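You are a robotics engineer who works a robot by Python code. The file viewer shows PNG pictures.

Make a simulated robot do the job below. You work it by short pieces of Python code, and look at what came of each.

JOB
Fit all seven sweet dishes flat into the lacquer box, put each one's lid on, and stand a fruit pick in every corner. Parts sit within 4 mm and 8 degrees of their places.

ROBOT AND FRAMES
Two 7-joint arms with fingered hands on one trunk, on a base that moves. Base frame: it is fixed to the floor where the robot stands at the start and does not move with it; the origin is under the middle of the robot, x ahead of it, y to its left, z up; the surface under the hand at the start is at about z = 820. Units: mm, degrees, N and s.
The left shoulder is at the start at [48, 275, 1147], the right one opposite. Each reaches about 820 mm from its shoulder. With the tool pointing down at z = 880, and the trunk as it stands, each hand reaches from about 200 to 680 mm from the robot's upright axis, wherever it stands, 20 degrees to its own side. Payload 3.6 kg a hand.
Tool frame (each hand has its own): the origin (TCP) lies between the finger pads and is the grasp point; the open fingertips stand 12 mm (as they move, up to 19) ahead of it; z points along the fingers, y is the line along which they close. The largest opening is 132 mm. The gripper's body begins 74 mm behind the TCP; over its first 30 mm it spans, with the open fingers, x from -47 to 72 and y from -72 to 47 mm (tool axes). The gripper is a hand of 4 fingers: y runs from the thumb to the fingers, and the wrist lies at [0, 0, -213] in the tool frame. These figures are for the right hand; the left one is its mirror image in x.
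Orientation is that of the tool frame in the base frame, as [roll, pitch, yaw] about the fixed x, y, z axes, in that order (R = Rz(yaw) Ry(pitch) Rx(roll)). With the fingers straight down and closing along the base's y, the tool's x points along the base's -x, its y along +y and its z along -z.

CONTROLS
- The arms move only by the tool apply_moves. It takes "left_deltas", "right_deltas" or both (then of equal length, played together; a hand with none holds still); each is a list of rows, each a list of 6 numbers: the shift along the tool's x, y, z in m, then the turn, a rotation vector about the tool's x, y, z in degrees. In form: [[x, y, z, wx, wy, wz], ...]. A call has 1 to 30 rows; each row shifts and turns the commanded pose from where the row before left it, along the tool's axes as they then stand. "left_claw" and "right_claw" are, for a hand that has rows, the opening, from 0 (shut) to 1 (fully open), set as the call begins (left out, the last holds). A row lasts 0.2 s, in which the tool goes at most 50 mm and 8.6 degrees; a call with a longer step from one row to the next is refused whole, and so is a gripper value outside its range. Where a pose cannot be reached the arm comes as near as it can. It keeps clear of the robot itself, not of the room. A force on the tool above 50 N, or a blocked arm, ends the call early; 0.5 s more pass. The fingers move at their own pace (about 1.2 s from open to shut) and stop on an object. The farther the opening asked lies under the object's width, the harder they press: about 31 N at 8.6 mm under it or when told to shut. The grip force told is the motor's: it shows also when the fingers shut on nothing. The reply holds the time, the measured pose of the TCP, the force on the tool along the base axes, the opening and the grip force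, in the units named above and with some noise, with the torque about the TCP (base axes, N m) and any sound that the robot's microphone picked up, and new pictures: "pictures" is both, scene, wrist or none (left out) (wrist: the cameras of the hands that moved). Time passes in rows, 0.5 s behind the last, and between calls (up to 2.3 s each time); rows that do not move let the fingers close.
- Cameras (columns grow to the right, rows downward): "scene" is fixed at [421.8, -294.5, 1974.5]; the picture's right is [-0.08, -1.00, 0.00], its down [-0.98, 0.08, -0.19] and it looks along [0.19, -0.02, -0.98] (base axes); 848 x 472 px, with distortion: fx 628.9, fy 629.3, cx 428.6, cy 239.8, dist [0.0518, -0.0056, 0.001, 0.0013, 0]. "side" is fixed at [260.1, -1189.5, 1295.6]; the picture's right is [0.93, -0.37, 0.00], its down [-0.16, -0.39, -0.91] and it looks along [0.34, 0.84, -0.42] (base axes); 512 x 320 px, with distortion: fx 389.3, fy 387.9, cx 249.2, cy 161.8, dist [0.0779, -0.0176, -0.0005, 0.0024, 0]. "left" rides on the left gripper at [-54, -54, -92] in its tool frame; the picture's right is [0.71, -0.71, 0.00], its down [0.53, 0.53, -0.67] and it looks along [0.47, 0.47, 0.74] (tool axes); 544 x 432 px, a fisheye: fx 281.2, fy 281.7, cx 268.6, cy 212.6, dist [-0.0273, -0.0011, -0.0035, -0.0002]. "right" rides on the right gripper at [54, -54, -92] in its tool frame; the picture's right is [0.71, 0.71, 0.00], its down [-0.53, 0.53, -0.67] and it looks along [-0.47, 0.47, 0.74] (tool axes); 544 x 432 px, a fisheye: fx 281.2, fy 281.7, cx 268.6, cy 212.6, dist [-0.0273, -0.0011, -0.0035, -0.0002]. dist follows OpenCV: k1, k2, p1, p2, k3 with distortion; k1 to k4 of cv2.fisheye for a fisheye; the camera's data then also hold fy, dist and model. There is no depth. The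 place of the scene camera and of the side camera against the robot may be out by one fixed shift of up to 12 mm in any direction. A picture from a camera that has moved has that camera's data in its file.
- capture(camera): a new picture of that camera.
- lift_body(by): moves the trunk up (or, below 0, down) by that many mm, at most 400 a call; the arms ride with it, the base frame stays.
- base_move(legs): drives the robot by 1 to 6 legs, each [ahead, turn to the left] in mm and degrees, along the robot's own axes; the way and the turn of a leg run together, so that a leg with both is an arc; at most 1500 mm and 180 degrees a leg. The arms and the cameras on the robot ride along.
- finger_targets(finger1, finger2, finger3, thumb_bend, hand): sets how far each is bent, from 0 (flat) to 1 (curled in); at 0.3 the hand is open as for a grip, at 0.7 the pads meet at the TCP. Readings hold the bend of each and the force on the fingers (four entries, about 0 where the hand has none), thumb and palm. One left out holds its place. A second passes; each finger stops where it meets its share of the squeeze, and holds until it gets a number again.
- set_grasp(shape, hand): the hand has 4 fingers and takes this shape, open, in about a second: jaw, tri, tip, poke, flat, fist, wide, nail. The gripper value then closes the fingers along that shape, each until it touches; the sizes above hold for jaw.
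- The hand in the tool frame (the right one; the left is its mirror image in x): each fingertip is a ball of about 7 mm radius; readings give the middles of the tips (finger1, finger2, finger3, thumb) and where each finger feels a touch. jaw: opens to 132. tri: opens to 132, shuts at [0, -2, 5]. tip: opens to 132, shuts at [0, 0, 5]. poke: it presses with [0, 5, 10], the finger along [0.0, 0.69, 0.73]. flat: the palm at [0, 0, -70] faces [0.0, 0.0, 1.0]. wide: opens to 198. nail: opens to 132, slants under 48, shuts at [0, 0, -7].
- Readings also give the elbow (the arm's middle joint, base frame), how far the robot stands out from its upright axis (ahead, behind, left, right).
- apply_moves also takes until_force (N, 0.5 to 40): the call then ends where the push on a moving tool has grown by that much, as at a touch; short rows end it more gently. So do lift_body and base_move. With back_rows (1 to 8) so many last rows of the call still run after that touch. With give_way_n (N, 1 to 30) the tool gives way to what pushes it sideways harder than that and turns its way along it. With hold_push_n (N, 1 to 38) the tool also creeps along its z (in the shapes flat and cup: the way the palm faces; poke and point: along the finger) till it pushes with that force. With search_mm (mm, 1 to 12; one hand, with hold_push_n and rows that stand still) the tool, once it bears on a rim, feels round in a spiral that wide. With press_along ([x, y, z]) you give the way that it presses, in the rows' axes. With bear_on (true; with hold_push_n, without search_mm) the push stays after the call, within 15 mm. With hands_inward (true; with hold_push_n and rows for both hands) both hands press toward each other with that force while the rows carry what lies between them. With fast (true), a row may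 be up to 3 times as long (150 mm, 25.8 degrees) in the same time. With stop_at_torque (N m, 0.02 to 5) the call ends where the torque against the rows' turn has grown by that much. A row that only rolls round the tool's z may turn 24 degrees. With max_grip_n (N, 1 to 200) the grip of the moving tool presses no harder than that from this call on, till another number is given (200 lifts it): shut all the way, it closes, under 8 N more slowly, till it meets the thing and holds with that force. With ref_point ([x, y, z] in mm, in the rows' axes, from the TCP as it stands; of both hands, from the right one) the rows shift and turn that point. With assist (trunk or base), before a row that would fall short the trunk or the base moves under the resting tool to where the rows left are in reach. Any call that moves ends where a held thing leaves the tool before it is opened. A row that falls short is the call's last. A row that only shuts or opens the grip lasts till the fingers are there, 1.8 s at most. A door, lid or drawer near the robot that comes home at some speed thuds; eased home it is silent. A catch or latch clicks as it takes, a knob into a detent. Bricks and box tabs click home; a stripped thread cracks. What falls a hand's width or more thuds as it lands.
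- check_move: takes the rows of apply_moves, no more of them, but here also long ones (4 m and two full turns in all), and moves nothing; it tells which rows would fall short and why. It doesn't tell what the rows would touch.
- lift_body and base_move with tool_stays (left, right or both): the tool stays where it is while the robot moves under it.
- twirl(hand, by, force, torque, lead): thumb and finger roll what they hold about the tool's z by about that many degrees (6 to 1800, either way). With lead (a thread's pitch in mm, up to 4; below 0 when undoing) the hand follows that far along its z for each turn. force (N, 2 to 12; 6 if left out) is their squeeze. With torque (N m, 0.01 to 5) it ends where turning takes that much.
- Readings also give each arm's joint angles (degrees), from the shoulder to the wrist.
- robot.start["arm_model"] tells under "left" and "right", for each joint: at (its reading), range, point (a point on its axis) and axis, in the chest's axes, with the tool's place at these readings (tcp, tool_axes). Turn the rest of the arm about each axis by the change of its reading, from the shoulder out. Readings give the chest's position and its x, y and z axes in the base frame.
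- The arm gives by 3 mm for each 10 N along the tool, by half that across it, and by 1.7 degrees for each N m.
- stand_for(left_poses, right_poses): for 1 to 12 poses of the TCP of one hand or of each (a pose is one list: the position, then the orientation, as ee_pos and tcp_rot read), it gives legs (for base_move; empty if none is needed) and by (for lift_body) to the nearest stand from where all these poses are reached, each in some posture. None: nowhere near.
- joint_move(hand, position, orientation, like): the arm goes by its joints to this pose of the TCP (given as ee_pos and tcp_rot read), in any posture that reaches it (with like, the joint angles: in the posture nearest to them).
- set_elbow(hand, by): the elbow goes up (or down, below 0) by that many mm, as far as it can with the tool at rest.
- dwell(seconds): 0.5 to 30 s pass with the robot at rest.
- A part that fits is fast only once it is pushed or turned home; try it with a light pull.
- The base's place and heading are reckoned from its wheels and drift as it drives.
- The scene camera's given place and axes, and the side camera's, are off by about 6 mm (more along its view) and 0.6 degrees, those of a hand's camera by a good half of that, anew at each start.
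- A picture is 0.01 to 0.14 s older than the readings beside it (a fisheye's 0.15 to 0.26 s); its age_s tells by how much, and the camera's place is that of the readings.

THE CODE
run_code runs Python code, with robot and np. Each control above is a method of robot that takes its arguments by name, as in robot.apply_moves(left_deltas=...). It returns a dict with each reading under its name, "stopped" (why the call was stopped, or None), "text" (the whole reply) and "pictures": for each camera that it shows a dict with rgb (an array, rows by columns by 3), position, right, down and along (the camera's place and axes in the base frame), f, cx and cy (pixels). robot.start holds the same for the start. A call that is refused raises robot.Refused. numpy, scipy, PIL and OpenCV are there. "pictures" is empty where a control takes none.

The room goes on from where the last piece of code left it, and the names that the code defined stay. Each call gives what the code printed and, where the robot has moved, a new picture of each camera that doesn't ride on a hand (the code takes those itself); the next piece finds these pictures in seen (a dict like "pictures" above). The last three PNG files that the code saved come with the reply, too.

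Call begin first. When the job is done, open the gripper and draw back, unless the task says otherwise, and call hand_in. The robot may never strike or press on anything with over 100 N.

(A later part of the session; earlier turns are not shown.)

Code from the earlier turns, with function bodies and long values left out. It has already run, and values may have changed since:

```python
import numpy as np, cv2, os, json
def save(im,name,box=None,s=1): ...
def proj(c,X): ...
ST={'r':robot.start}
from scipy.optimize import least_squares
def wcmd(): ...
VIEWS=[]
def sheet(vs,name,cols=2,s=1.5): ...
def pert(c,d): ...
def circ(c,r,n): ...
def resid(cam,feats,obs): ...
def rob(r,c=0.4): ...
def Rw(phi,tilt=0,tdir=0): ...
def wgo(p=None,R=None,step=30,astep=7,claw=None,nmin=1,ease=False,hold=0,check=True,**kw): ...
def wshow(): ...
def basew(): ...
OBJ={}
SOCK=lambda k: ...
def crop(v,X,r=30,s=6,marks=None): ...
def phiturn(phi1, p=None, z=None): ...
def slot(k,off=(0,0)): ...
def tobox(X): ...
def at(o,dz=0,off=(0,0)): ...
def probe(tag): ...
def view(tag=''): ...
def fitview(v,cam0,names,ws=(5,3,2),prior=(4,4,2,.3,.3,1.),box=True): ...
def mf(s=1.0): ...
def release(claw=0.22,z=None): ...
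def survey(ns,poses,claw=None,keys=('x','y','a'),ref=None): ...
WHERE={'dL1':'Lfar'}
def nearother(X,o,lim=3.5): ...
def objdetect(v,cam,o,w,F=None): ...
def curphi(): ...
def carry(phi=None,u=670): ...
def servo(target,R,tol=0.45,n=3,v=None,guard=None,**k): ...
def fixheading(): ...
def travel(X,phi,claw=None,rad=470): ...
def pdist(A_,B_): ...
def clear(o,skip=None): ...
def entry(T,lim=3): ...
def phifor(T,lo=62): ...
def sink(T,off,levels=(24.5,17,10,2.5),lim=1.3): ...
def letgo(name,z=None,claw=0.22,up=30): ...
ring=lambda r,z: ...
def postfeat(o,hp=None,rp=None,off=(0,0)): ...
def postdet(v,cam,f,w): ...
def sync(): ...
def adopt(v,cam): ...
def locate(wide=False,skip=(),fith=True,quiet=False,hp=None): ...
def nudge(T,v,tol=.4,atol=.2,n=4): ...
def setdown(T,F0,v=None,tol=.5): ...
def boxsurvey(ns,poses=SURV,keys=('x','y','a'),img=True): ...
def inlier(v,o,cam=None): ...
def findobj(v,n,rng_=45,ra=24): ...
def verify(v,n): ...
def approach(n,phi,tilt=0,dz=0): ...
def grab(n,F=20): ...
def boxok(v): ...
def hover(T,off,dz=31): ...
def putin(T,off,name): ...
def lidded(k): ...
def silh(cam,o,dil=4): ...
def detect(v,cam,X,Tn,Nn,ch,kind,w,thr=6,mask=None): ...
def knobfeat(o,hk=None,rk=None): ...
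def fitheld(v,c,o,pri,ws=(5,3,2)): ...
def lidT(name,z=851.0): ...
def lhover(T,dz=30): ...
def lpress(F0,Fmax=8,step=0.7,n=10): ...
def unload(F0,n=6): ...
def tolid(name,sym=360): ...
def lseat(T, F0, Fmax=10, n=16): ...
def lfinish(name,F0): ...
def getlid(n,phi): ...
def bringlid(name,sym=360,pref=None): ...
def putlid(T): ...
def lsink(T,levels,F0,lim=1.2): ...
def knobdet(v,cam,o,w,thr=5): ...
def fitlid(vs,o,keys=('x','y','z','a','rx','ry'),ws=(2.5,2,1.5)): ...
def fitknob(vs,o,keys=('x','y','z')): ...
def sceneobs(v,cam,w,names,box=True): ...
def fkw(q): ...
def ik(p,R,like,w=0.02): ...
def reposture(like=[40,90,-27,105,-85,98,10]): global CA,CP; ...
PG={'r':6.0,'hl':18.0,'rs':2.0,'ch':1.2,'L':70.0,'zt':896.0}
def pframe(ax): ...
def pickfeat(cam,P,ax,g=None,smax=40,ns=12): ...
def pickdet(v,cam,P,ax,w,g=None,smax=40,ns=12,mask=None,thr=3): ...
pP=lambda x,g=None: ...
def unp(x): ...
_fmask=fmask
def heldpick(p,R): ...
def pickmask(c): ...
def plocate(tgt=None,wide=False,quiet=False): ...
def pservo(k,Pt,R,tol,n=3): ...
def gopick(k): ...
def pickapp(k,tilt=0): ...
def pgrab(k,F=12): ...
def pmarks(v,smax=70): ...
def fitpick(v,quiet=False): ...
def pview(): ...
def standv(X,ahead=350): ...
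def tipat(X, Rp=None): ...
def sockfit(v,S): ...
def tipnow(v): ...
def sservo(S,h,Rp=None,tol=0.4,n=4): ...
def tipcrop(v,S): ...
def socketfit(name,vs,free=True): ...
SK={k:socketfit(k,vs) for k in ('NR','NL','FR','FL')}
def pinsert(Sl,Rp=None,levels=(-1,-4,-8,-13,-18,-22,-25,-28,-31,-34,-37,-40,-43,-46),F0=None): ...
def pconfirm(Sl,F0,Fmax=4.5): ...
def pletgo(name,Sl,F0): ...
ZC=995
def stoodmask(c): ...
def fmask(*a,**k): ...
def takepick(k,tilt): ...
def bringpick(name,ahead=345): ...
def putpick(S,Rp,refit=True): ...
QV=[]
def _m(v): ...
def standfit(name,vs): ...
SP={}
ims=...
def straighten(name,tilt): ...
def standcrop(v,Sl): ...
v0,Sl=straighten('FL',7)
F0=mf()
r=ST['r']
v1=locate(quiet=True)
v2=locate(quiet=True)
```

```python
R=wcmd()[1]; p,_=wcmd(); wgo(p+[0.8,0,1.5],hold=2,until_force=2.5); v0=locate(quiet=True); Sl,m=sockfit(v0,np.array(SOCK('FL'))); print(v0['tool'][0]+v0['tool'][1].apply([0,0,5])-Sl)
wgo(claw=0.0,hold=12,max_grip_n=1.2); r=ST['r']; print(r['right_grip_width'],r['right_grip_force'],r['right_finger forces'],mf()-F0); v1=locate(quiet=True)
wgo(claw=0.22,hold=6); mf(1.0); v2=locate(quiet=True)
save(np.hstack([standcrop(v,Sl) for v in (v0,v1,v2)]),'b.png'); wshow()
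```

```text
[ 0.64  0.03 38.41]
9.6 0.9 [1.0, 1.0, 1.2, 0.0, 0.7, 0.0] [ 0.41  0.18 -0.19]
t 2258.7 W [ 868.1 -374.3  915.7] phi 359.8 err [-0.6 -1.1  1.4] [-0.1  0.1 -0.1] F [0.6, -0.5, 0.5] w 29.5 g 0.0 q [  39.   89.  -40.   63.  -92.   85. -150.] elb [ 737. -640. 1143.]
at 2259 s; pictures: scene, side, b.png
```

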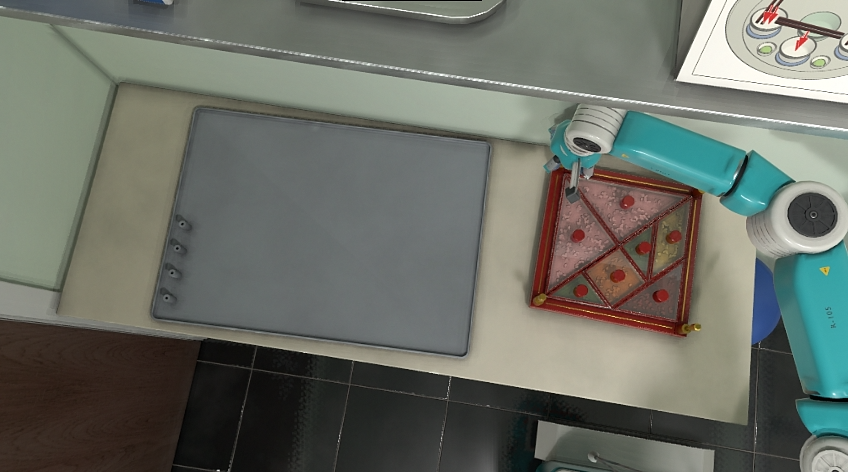

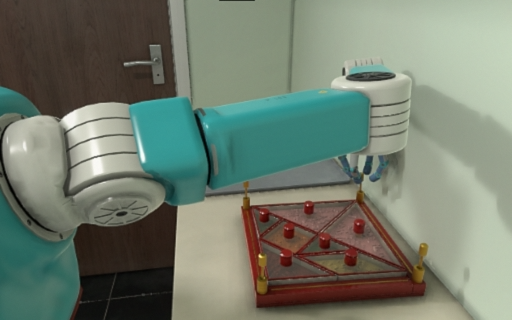

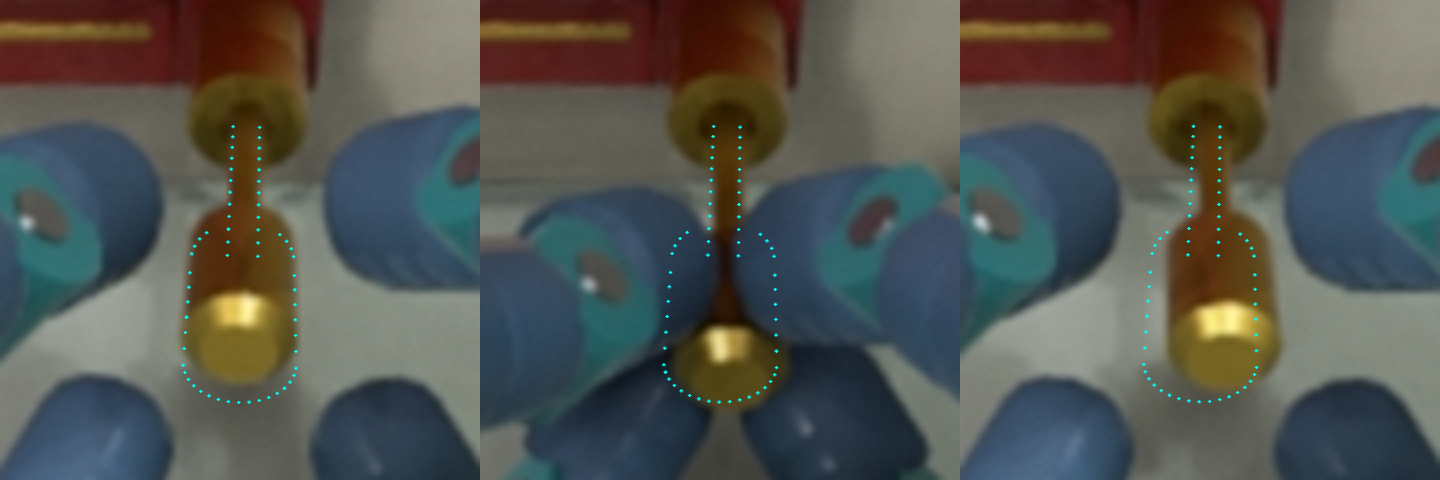

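```python
S=np.array(SOCK('FL')); R=Rw(360,7,0); tgt=lambda Sl,dz:Sl+[0,0,46-8.5+dz]-R.apply([0,0,5])
def servoS(dz,tol=0.4,n=4):
    for i in range(n+1):
        v=locate(quiet=True); Sl,m=sockfit(v,S); e=tgt(Sl,dz)-v['tool'][0]; print('  dz',dz,'sock',(Sl-S)[:2],m,'err',e,'F',ST['r']['right_mean force'])
        if i==n or (np.linalg.norm(e[:2])<tol and abs(e[2])<1.0): break
        wgo(tgt(Sl,dz),R,hold=2,until_force=2.5)
    return v,Sl
v0,Sl=servoS(-1.5); F0=mf(1.5)
wgo(claw=0.0,hold=6,max_grip_n=12); r=ST['r']; print(r['right_grip_width'],r['right_grip_force'],r['right_finger forces'],mf()-F0); v1=locate(quiet=True)
p,_=wcmd(); wgo(p+[0,0,4],step=1.5,until_force=3); print('lifted',ST['ok'],mf()-F0); v1=locate(quiet=True)
save(np.hstack([standcrop(v,Sl) for v in (v0,v1)]),'b.png')
```

```text
  dz -1.5 sock [ 0.36 -0.15] 21 err [-0.54 -0.07 -2.51] F [0.06, 0.07, 0.17]
  dz -1.5 sock [ 0.28 -0.12] 21 err [-0.09 -0.46  0.09] F [-0.27, -0.25, -0.32]
  dz -1.5 sock [ 0.37 -0.11] 21 err [ 0.02 -0.4   0.02] F [-0.05, -0.02, -0.11]
8.5 11.9 [11.8, 11.5, 11.4, 0.0, 10.5, 0.1] [-0.61  0.07  0.25]
lifted True [-0.53  0.31  0.14]
at 2270 s; pictures: scene, side, b.png
```

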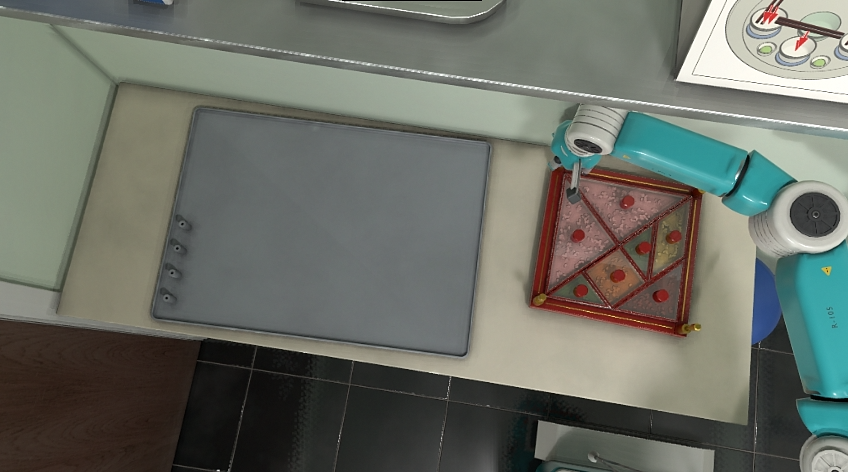

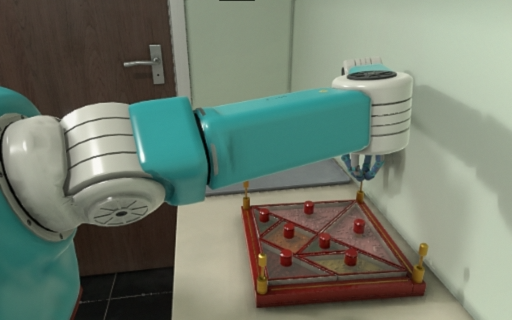

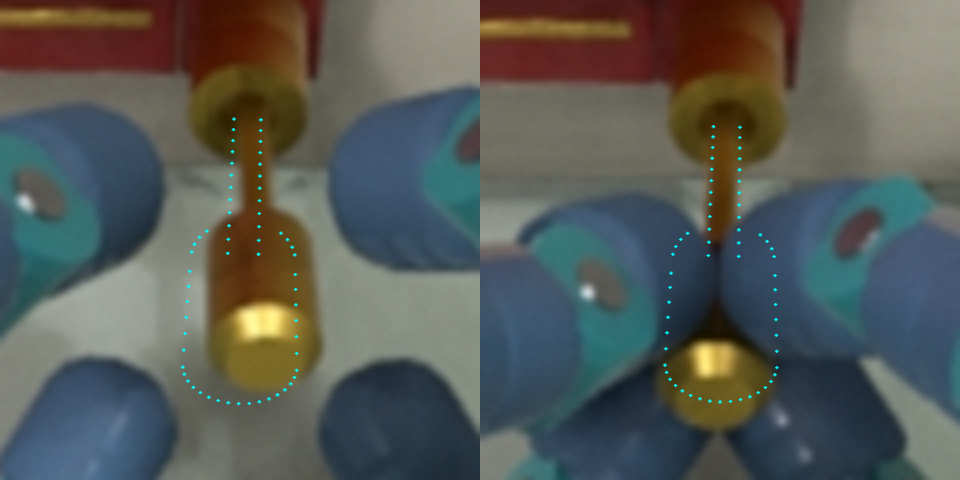

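```python
def presshome(F0,Fmax=6,n=12):
    for i in range(n):
        d=mf(0.8)-F0; v=locate(quiet=True); print('  ',v['tool'][0]+v['tool'][1].apply([0,0,5])-Sl,'dF',d)
        if d[2]>Fmax: break
        p,R_=wcmd(); wgo(p+[0,0,-1.0],hold=1)
def unload0(F0):
    for i in range(8):
        d=mf(0.8)-F0
        if d[2]<0.6: break
        p,R_=wcmd(); wgo(p+[0,0,min(2,0.28*d[2]+0.15)],hold=1)
    print('  unloaded',d)
v,Sl=servoS(1.0,tol=0.45,n=3); presshome(F0); unload0(F0); v1=locate(quiet=True)
wgo(claw=0.22,hold=6); mf(1.5); v2=locate(quiet=True)
save(np.hstack([standcrop(v,Sl) for v in (v1,v2)]),'b.png'); wshow()
```

```text
dz 1.0 sock [ 0.23 -0.1 ] 20 err [-0.36  0.52 -1.03] F [-0.18, -0.13, -0.34]
  dz 1.0 sock [ 0.39 -0.04] 21 err [-0.12 -0.08 -0.5 ] F [-0.23, -0.37, 0.44]
   [ 0.18  0.12 38.93] dF [-0.49  0.09 -0.13]
   [-0.06 -0.39 37.02] dF [-0.56  0.45  0.36]
   [-0.19  0.19 36.67] dF [-0.48 -0.23 -0.07]
   [ 0.07 -0.15 35.69] dF [-0.37  0.04 -0.13]
   [ 0.22 -0.52 34.89] dF [-0.35  0.22 -0.22]
   [-0.69 -0.58 35.03] dF [-0.4   0.06  1.56]
   [-0.81 -0.68 34.76] dF [-0.57 -0.01  3.46]
   [-1.19 -0.05 34.69] dF [-0.47 -0.16  4.87]
   [-1.17 -0.35 34.31] dF [-0.42 -0.14  6.34]
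  unloaded [-0.3   0.18  0.13]
t 2302.3 W [ 866.5 -373.3  912.3] phi 359.7 err [-1.  -0.2  1.5] [ 0. -0. -0.] F [0.1, 0.3, -0.7] w 28.9 g 0.0 q [  38.   90.  -40.   64.  -92.   84. -150.] elb [ 737. -644. 1146.]
at 2302 s; pictures: scene, side, b.png
```

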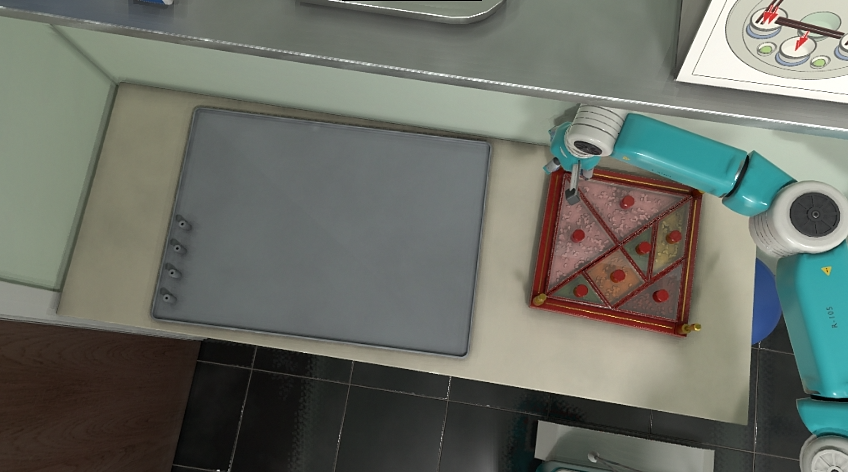

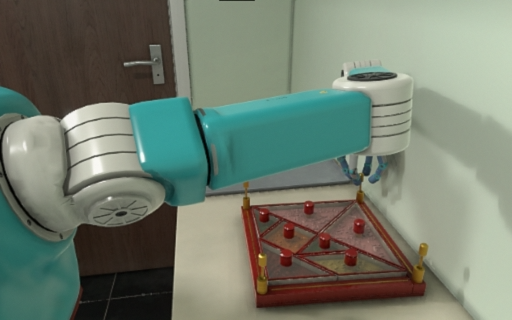

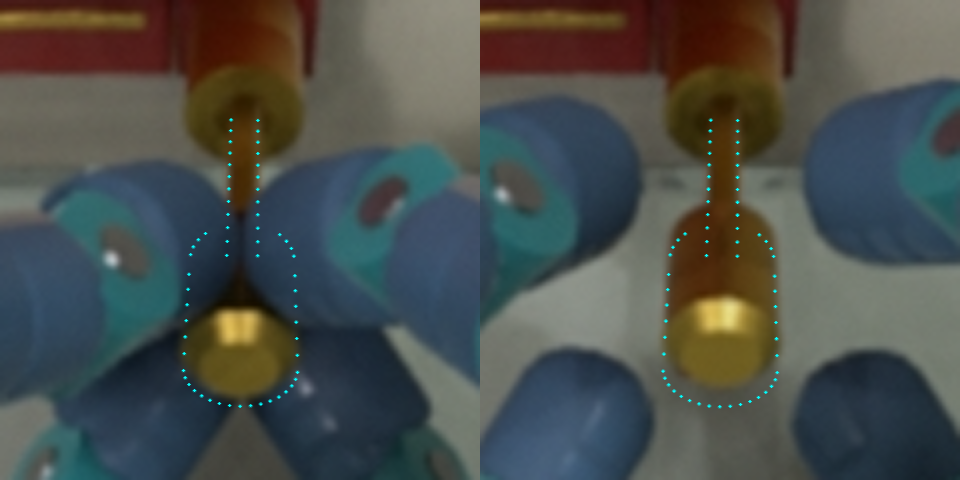

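```python
wshow()
p,R_=wcmd(); wgo(p+[0,0,34],step=6,until_force=3); assert ST['ok']; QF=[locate(quiet=True)]
wgo((825,p[1],ZC),ease=True); QF.append(locate(quiet=True))
phiturn(360,(800,-375,990)); wgo(claw=0.6,hold=5); QF.append(locate(quiet=True))
for pp,ph in (((800,-400,990),380),((790,-355,995),320),((780,-340,995),300)):
    phiturn(ph,pp); QF.append(locate(quiet=True)); assert ST['r']['right_elbow'][2]<1260
P,a,im=standfit('FL',QF); SP['FL']=(P,a); sheet(im,'b.png',cols=3,s=1); wshow()
```

```text
t 2302.3 W [ 866.5 -373.3  912.3] phi 359.7 err [-1.  -0.2  1.5] [ 0. -0. -0.] F [0.1, 0.3, -0.7] w 28.9 g 0.0 q [  38.   90.  -40.   64.  -92.   84. -150.] elb [ 737. -644. 1146.]
FL top off socket axis [-4.13  0.18] |4.13| top z 916.12 at mouth [-0.07 -0.67] lean 5.15 deg views 6 n 322 med 0.14
t 2319.1 W [ 779.1 -339.5  995.7] phi 300.3 err [-1.   0.5  0.6] [-0.1 -0.   0.1] F [0.8, -0.5, -1.6] w 78.4 g 0.1 q [ 50.  88. -37.  70. -89.  99. -80.] elb [ 730. -622. 1162.]
at 2319 s; pictures: scene, side, b.png
```

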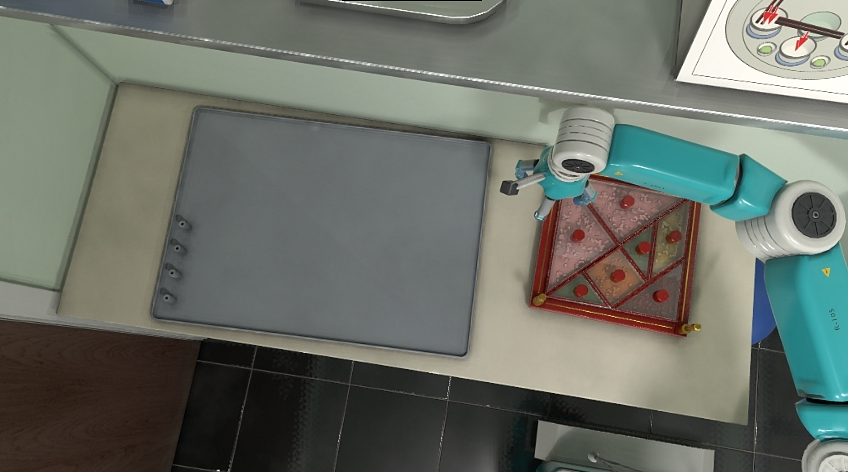

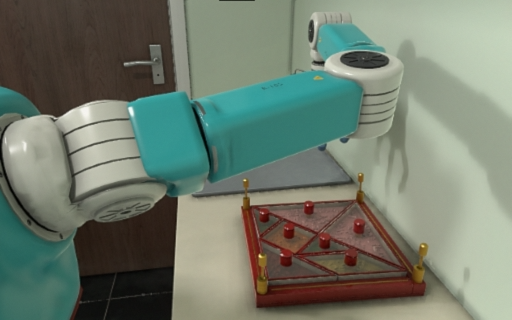

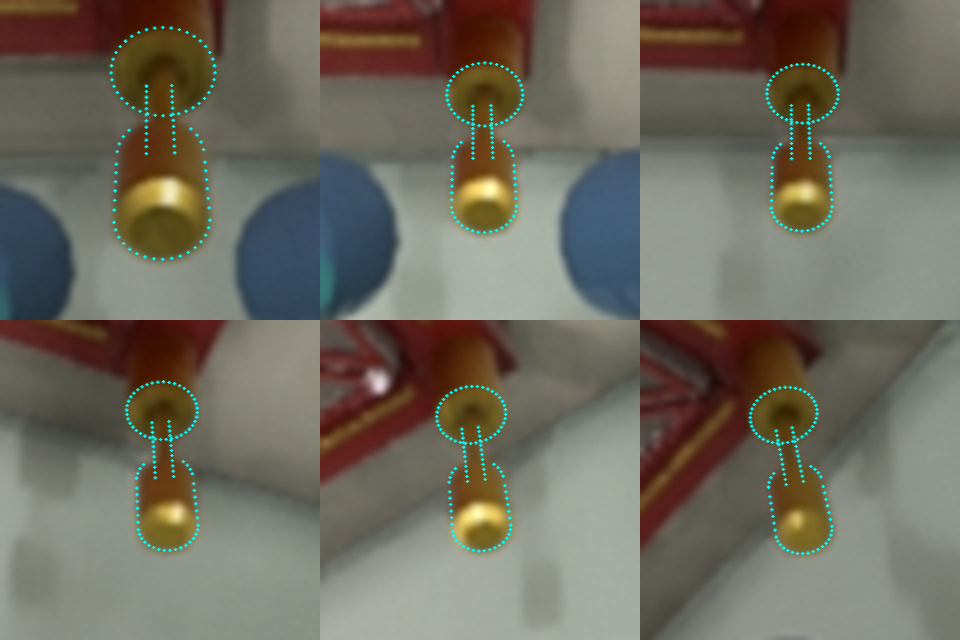

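```python
cand=[v for v in VIEWS[545:] if 'cam' in v and v['tag']=='loc']
for nme in ('FR','NR'):
    S_=SK[nme][0]
    vs=[v for v in cand if v['r']['right_grip_width']>20 and np.linalg.norm(v['cam']['position'][:2]-S_[:2])<150]
    print(nme,[v['i'] for v in vs]); standfit(nme,vs)
standfit('FL',[VIEWS[QF[0]['i']-1]]+QF[:2]);
```

```text
FR [586, 587, 588]
FR top off socket axis [ 2.41 -0.06] |2.41| top z 915.08 at mouth [1.28 0.31] lean 1.48 deg views 3 n 167 med 0.18
NR [549, 550, 551, 588]
NR top off socket axis [ 0.11 -0.31] |0.33| top z 917.76 at mouth [-1.27 -0.27] lean 1.73 deg views 4 n 151 med 0.17
FL top off socket axis [-2.07  0.08] |2.07| top z 914.34 at mouth [ 0.35 -0.24] lean 3.03 deg views 3 n 161 med 0.18
at 2319 s; pictures: none, as the robot has not moved
```

```python
wgo(claw=0.3,hold=5); QS=[]
phiturn(220,(740,-350,995)); wgo((790,-350,985),step=8,until_force=3); assert ST['ok']; QS.append(locate(quiet=True)); wshow()
wgo((785,-325,975),step=8,until_force=3); assert ST['ok']; QS.append(locate(quiet=True))
wgo((740,-370,995),ease=True); phiturn(140,(740,-385,995)); wgo((790,-395,985),step=8,until_force=3); assert ST['ok']; QS.append(locate(quiet=True)); wshow()
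wgo((720,-372,995),ease=True)
P,a,im=standfit('FL',QS); P,a,im2=standfit('FL',QS+QF); SP['FL']=(P,a)
S_=SK['FL'][0]
save(np.hstack([crop(v,S_+[0,0,25],r=42,s=6,marks=[circ(S_,8,24)[0],circ(S_+[0,0,44.3],5.9,24)[0]]) for v in QS]),'b.png'); wshow()
```

```text
t 2327.8 W [ 789.3 -351.4  986.7] phi 220.1 err [-0.5 -1.   1.6] [ 0.3 -0.1  0.1] F [-0.2, 0.5, 0.0] w 39.8 g 0.0 q [ 47.  91. -38.  72. -86.  95.  -1.] elb [ 731. -635. 1170.]
t 2338.0 W [ 790.2 -394.8  985.4] phi 140.2 err [-0.4 -0.1 -0.1] [-0.  -0.1  0. ] F [-0.1, 0.3, -0.6] w 39.8 g 0.1 q [ 38. 101. -39.  82. -78.  89.  80.] elb [ 737. -681. 1200.]
FL top off socket axis [-3.9  -0.05] |3.90| top z 916.15 at mouth [-1.55  0.59] lean 3.03 deg views 3 n 142 med 0.21
FL top off socket axis [-3.97  0.16] |3.97| top z 916.09 at mouth [-0.9  -0.61] lean 3.94 deg views 9 n 459 med 0.19
t 2339.7 W [ 720.7 -372.5  994.7] phi 140.2 err [ 0.7 -0.5 -0.3] [-0.1 -0.2  0. ] F [0.7, 0.6, -0.7] w 39.8 g 0.1 q [ 44.  97. -37.  91. -81.  93.  94.] elb [ 735. -659. 1192.]
at 2340 s; pictures: scene, side, b.png
```

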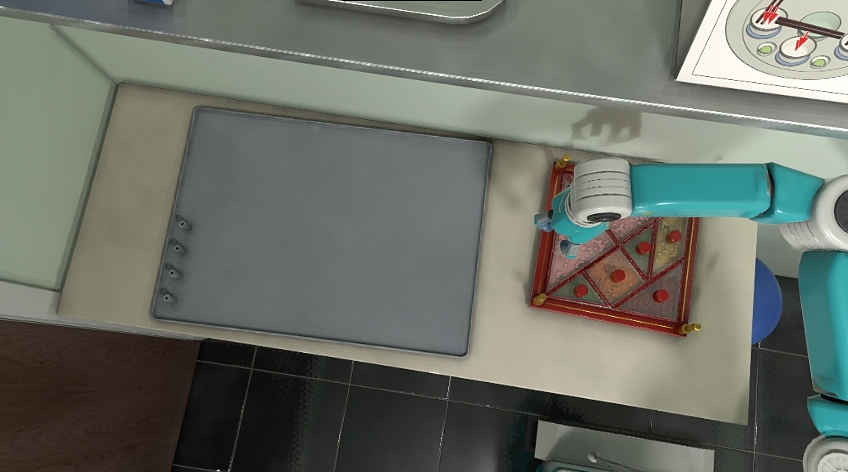

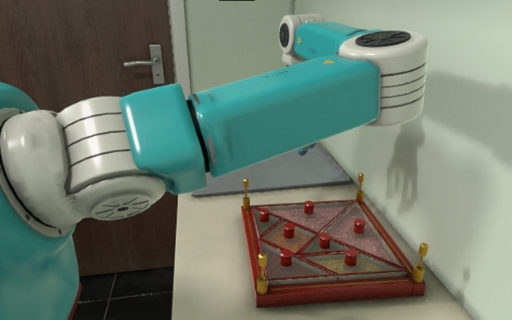

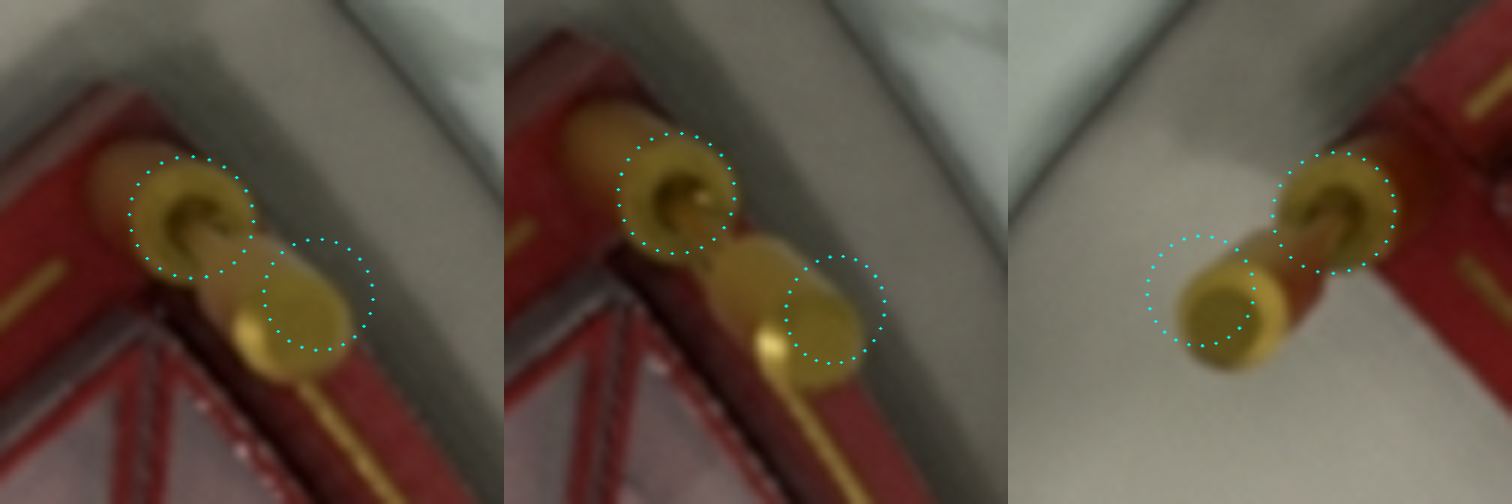

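```python
phiturn(360,(720,-372,995))
v0,Sl=straighten('FL',7)
R=Rw(360,7,0); S=np.array(SOCK('FL')); OFF=np.array([1.7,-0.5,0]); tgt=lambda Sl,dz:Sl+OFF+[0,0,46-8.5+dz]-R.apply([0,0,5])
v0,Sl=servoS(0.5,tol=0.4,n=5); F0=mf()
wgo(claw=0.0,hold=12,max_grip_n=1.2); r=ST['r']; print(r['right_grip_width'],r['right_grip_force'],r['right_finger forces'],mf()-F0); v1=locate(quiet=True)
wgo(claw=0.22,hold=6); mf(1.5); v2=locate(quiet=True)
save(np.hstack([standcrop(v,Sl) for v in (v0,v1,v2)]),'b.png'); wshow()
```

```text
dz 24 sock [ 0.18 -0.06] 20 err [0.17 0.72 0.78]
  dz 0 sock [ 0.37 -0.06] 21 err [-0.13 -0.35  0.41]
  dz 0.5 sock [ 0.2  -0.03] 20 err [ 1.34 -0.75  0.68] F [0.06, -0.14, -0.21]
  dz 0.5 sock [ 0.25 -0.  ] 20 err [-0.02  0.62  0.29] F [-0.36, -0.28, -0.44]
  dz 0.5 sock [ 0.14 -0.02] 21 err [-0.13 -0.07  0.11] F [0.32, -0.37, -0.28]
3.7 1.7 [2.0, 2.1, 0.9, 0.0, 2.7, 0.1] [-0.28 -0.21  0.07]
t 2375.0 W [ 869.5 -374.2  915.4] phi 360.2 err [-0.2 -0.7  1.7] [-0.1 -0.   0.1] F [0.0, 0.0, -0.1] w 28.9 g 0.1 q [  36.   88.  -35.   63.  -95.   86. -151.] elb [ 737. -643. 1138.]
at 2375 s; pictures: scene, side, b.png
```

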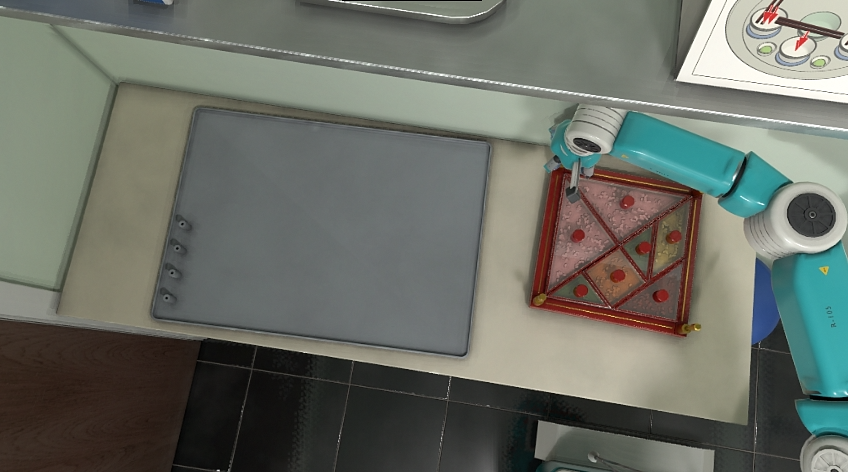

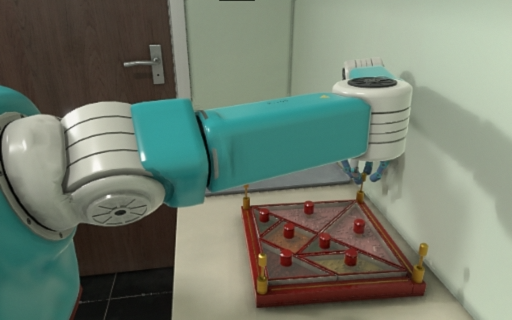

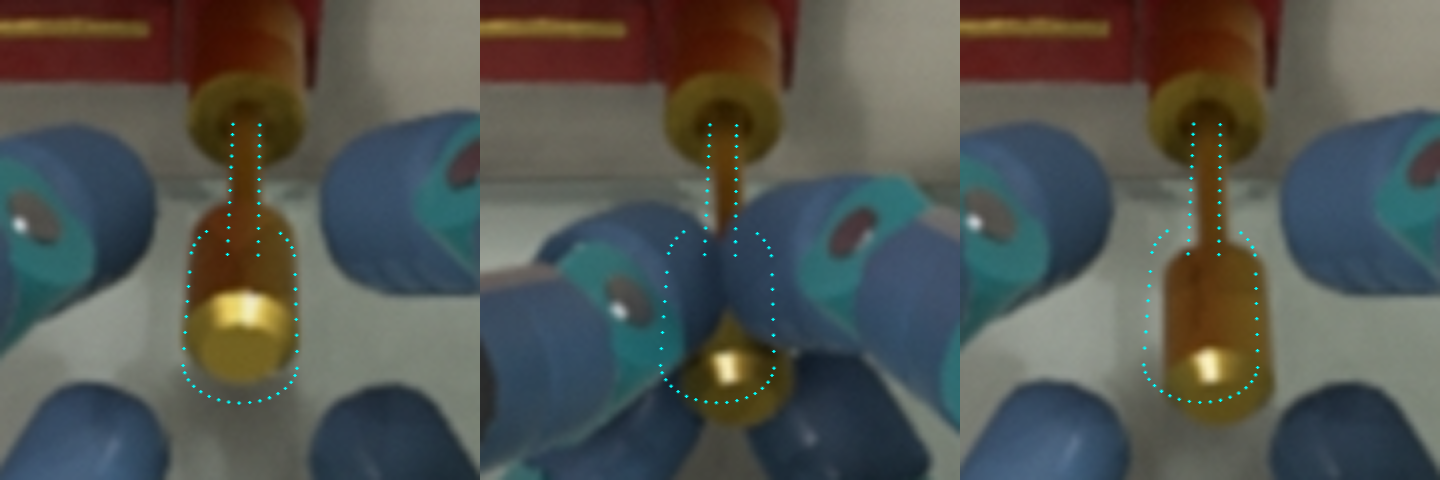

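```python
OFF=np.array([1.3,-0.5,0]); v0,Sl=servoS(-0.5,tol=0.35,n=5); F0=mf()
wgo(claw=0.0,hold=6,max_grip_n=10); r=ST['r']; print(r['right_grip_width'],r['right_grip_force'],r['right_finger forces'],mf()-F0); v1=locate(quiet=True)
wgo(claw=0.22,hold=6); mf(1.5); v2=locate(quiet=True)
save(np.hstack([standcrop(v,Sl) for v in (v0,v1,v2)]),'b.png'); wshow()
```

```text
dz -0.5 sock [ 0.29 -0.05] 21 err [-0.32 -0.07 -0.97] F [-0.39, -0.07, -0.34]
7.1 9.4 [9.2, 9.3, 8.9, 0.1, 9.1, 0.0] [-0.08  0.15 -0.04]
t 2385.1 W [ 869.5 -374.2  915.4] phi 360.3 err [-0.2 -0.7  1.7] [-0.1  0.   0.1] F [-0.2, -1.0, 0.6] w 28.9 g 0.0 q [  36.   88.  -35.   63.  -95.   86. -151.] elb [ 737. -643. 1138.]
at 2385 s; pictures: scene, side, b.png
```

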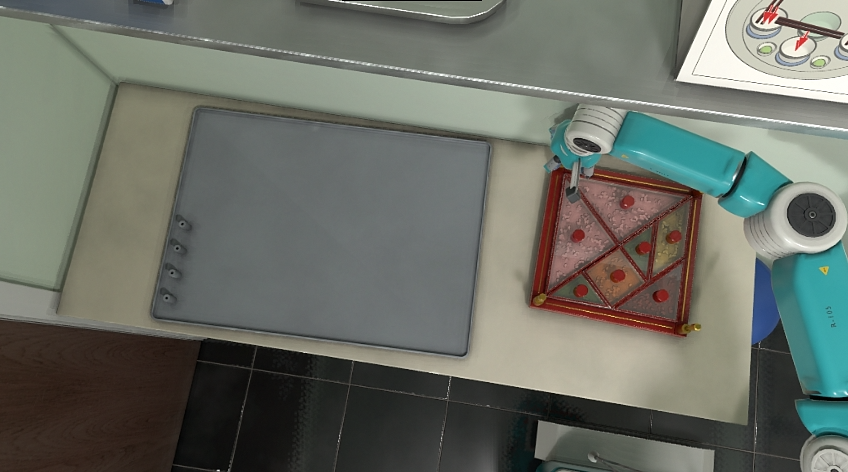

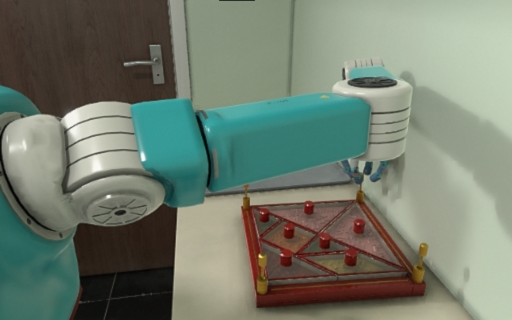

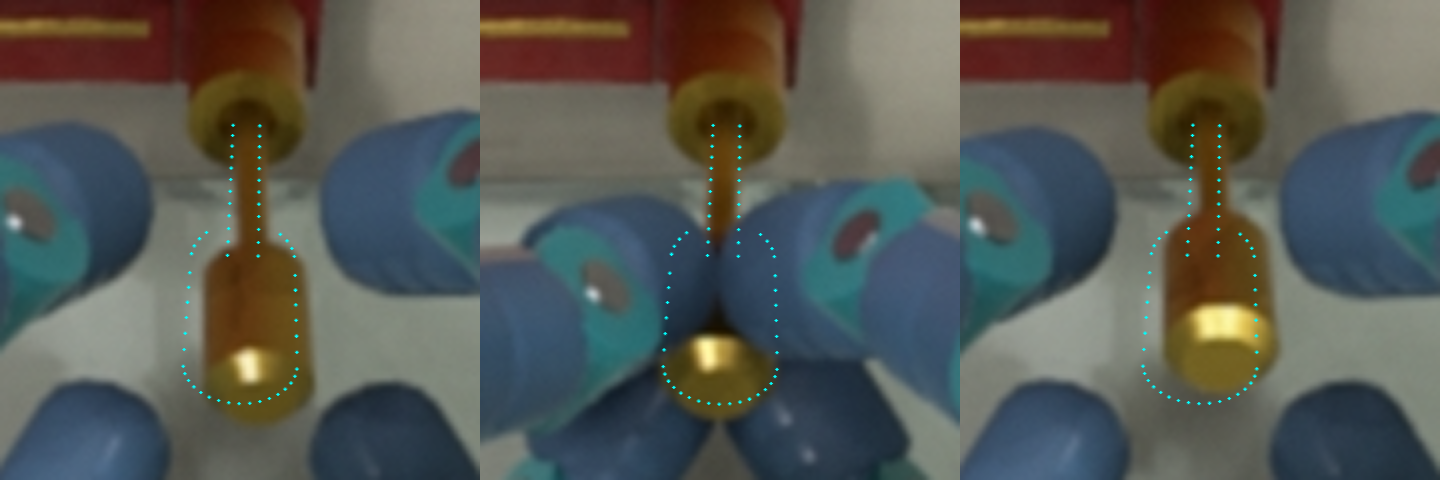

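```python
p,R_=wcmd(); wgo(p+[0,0,34],step=6,until_force=3); assert ST['ok']; QF=[locate(quiet=True)]
wgo((825,p[1],ZC),ease=True); QF.append(locate(quiet=True))
phiturn(360,(760,-370,995)); wgo(claw=0.3,hold=5); QS=[]
phiturn(220,(740,-350,995)); wgo((790,-350,985),step=8,until_force=3); assert ST['ok']; QS.append(locate(quiet=True))
wgo((740,-370,995),ease=True); phiturn(140,(740,-385,995)); wgo((790,-395,985),step=8,until_force=3); assert ST['ok']; QS.append(locate(quiet=True))
wgo((720,-372,995),ease=True)
P,a,im2=standfit('FL',QS+QF); SP['FL']=(P,a)
QN=[]
for pp,ph in (((630,-370,990),120),((650,-365,990),200),((630,-385,990),280),((610,-365,990),355)):
    phiturn(ph,pp); QN.append(locate(quiet=True)); assert ST['r']['right_elbow'][2]<1260
P,a,im=standfit('NL',QN); SP['NL']=(P,a)
S_=SK['FL'][0]; S2=SK['NL'][0]
sheet([crop(v,S_+[0,0,25],r=42,s=4.5,marks=[circ(S_,8,24)[0],circ(S_+[0,0,44.3],5.9,24)[0]]) for v in QS+QF]+[crop(v,S2+[0,0,25],r=42,s=4.5,marks=[circ(S2,8,24)[0],circ(S2+[0,0,44.3],5.9,24)[0]]) for v in QN],'b.png',cols=4,s=1); wshow()
```

```text
FL top off socket axis [-2.18  2.26] |3.14| top z 916.12 at mouth [-0.84 -0.32] lean 3.61 deg views 4 n 195 med 0.19
NL top off socket axis [-0.11  2.62] |2.62| top z 915.96 at mouth [0.12 0.3 ] lean 2.90 deg views 4 n 178 med 0.27
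t 2427.0 W [ 609.9 -366.9  990.8] phi 355.0 err [-0.3 -1.7  0.5] [ 0.1 -0.   0. ] F [0.9, -0.7, -0.3] w 39.3 g 0.0 q [ 44.  86. -28. 106. -86. 101. -99.] elb [ 730. -626. 1147.]
at 2427 s; pictures: scene, side, b.png
```

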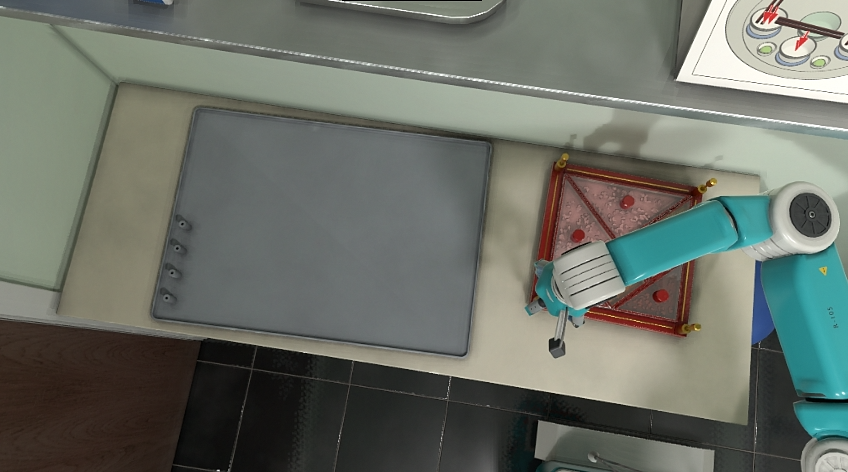

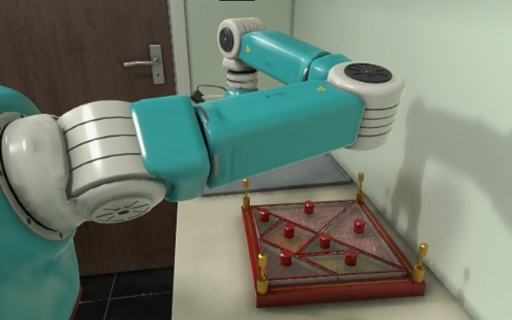

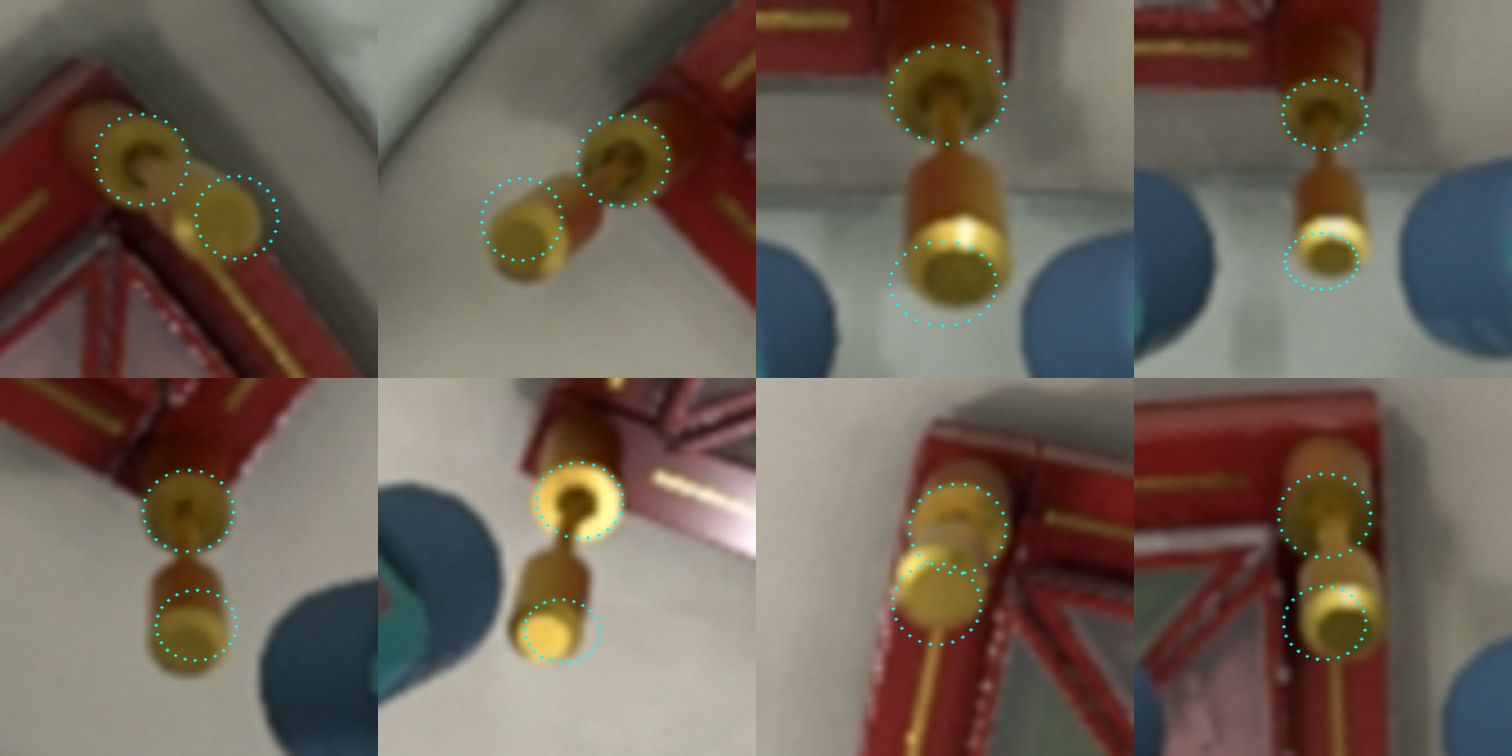

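```python
carry(360); standv(np.array(SOCK('FR')),345); v=locate(wide=True); print(basew()); QR=[]
def look(pp,ph,L):
    phiturn(ph,pp); L.append(locate(quiet=True)); assert ST['r']['right_elbow'][2]<1270, ST['r']['right_elbow']
for pp,ph in (((600,-615,990),355),((610,-620,990),275),((640,-615,990),190),((615,-605,990),100)): look(pp,ph,QR)
P,a,im=standfit('NR',QR); SP['NR']=(P,a); QT=[]
phiturn(140,(735,-620,995)); wgo((785,-630,985),step=8,until_force=3); assert ST['ok']; QT.append(locate(quiet=True)); wshow()
wgo((735,-610,995),ease=True); phiturn(220,(735,-600,995)); wgo((785,-600,985),step=8,until_force=3); assert ST['ok']; QT.append(locate(quiet=True))
wgo((760,-610,995),ease=True); look((800,-625,990),360,QT)
P,a,im=standfit('FR',QT); SP['FR']=(P,a)
S_=SK['NR'][0]; S2=SK['FR'][0]
sheet([crop(v,S_+[0,0,25],r=42,s=4.5,marks=[circ(S_,8,24)[0],circ(S_+[0,0,44.3],5.9,24)[0]]) for v in QR]+[crop(v,S2+[0,0,25],r=42,s=4.5,marks=[circ(S2,8,24)[0],circ(S2+[0,0,44.3],5.9,24)[0]]) for v in QT],'b.png',cols=4,s=1); wshow()
```

```text
v730 TCP [ 670.48 -623.03  994.45] phi 359.82 lean [-0.21  0.1 ] | coarse [199.2  -0.5   4.5   0.  121.4] d [-0.12 -1.13 -0.88  0.24] n 180 med 0.14 sd [0.26 0.25 0.04]
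[  157.61 -1024.4     90.14]
NR top off socket axis [ 0.29 -0.17] |0.33| top z 916.55 at mouth [0.93 0.29] lean 0.98 deg views 4 n 181 med 0.24
t 2453.0 W [ 784.5 -629.8  984.8] phi 139.9 err [-0.4 -0.1 -0.6] [-0.  0.  0.] F [-0.4, -0.4, 0.1] w 39.3 g 0.1 q [ 38.  96. -33.  79. -82.  94.  82.] elb [ 736. -913. 1177.]
FR top off socket axis [ 0.82 -0.24] |0.86| top z 916.90 at mouth [0.17 0.08] lean 0.90 deg views 3 n 145 med 0.18
t 2469.2 W [ 799.6 -625.3  990.5] phi 360.0 err [-0.2 -0.2  0.5] [-0.1 -0.1  0. ] F [-0.4, -0.6, -0.2] w 39.3 g 0.0 q [  40.   94.  -30.   74.  -86.   98. -142.] elb [ 738. -904. 1165.]
at 2469 s; pictures: scene, side, b.png
```

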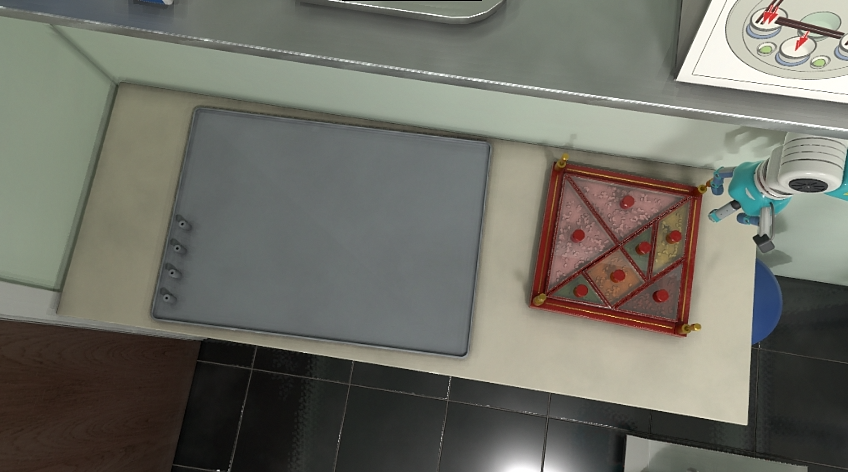

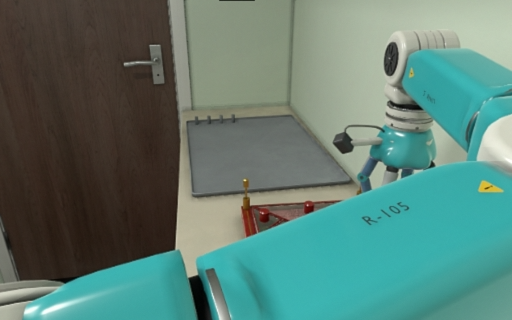

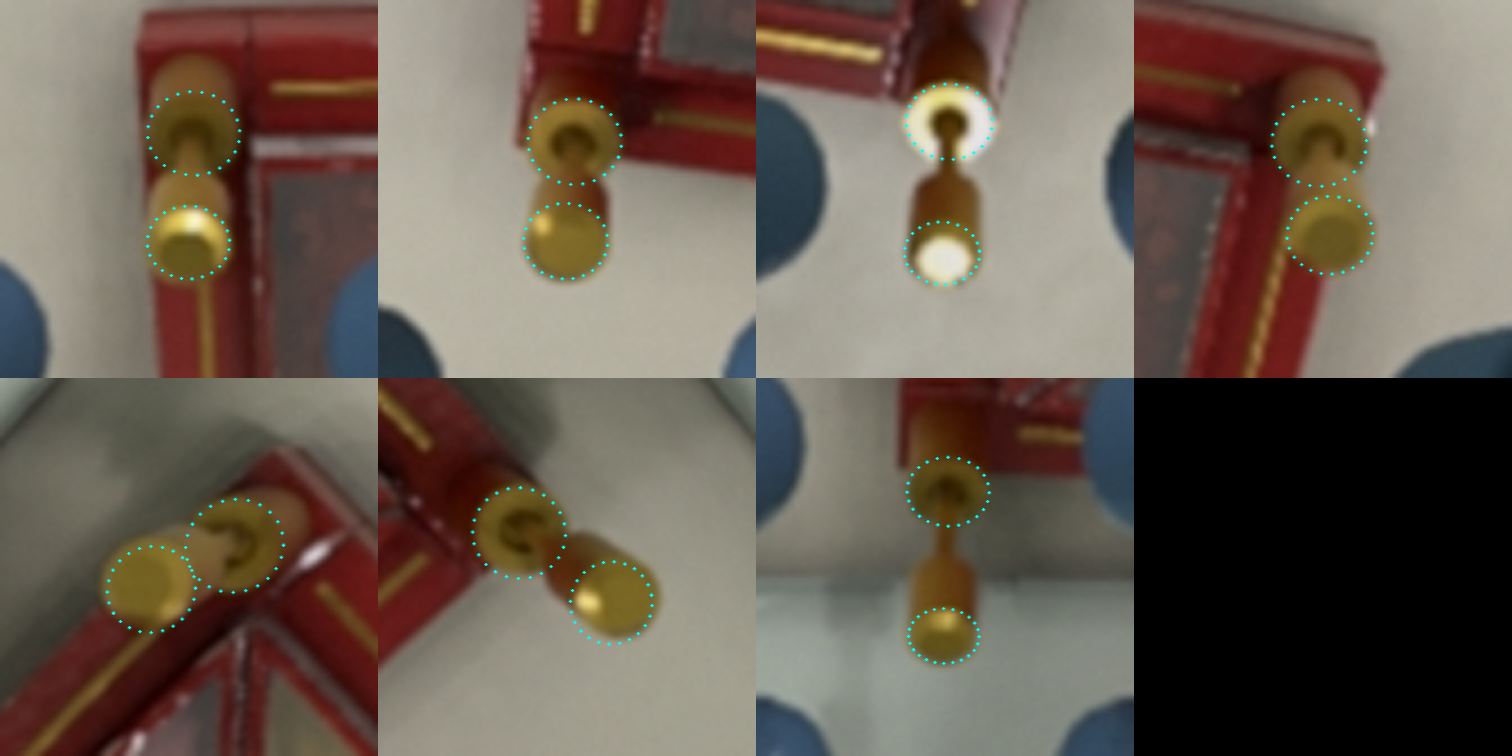

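```python
wgo((720,-560,ZC),ease=True); wgo(claw=1.0,hold=6); FV=[]
for pp,ph in (((690,-490,995),360),((730,-450,995),280),((745,-480,995),215),((740,-520,995),135),((720,-540,995),95)): look(pp,ph,FV)
for n in [k for k in WHERE if k[0]=='l']:
    t=slot(WHERE[n]); o,OB,r=fitlid(FV,OBJ[n])
    print(n,WHERE[n],'off nominal',(tobox([o['x'],o['y'],0])-tobox([t['x'],t['y'],0]))[:2],'z %.1f turn %.2f tilt %.2f'%(o['z'],(o['a']-t['a']+45)%90-45,np.hypot(o['rx'],o['ry'])),len(r),'med %.2f'%np.median(abs(r)))
sheet(FV[:4],'b.png',s=1.5)
phiturn(245,(670,-600,1010)); wgo((520,-640,1030),ease=True,hold=3); wshow(); print(ST['r']['left_grip_width'],ST['r']['left_ee_pos'])
```

```text
Traceback (most recent call last):
  File "code137", line 2, in <module>
    for pp,ph in (((690,-490,995),360),((730,-450,995),280),((745,-480,995),215),((740,-520,995),135),((720,-540,995),95)): look(pp,ph,FV)
                                                                                                                            ~~~~^^^^^^^^^^
  File "code136", line 3, in look
    phiturn(ph,pp); L.append(locate(quiet=True)); assert ST['r']['right_elbow'][2]<1270, ST['r']['right_elbow']
    ~~~~~~~^^^^^^^
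  File "code38", line 53, in phiturn
    for i in range(1,n+1): wgo(p0+(p-p0)*i/n,Rw(f0+(phi1-f0)*i/n),ease=True,hold=1 if i==n else 0)
                           ~~~^^^^^^^^^^^^^^^^^^^^^^^^^^^^^^^^^^^^^^^^^^^^^^^^^^^^^^^^^^^^^^^^^^^^
  File "code26", line 17, in wgo
    if 'every row' not in t: raise RuntimeError(t)
                             ^^^^^^^^^^^^^^^^^^^^^
RuntimeError: right hand would fall short: row 12 (row 12: the arm is stretched; short by 3.0 mm and 3.0 degrees; no clear posture reaches the last pose from here; it does with the base 100.0 mm ahead and 0.0 to the left; it does with the tool turned by [10.0, -11.0, 0.0] degrees about the base axes; with assist the robot looks for a place from which the rows are in reach)
at 2476 s; pictures: scene, side
```

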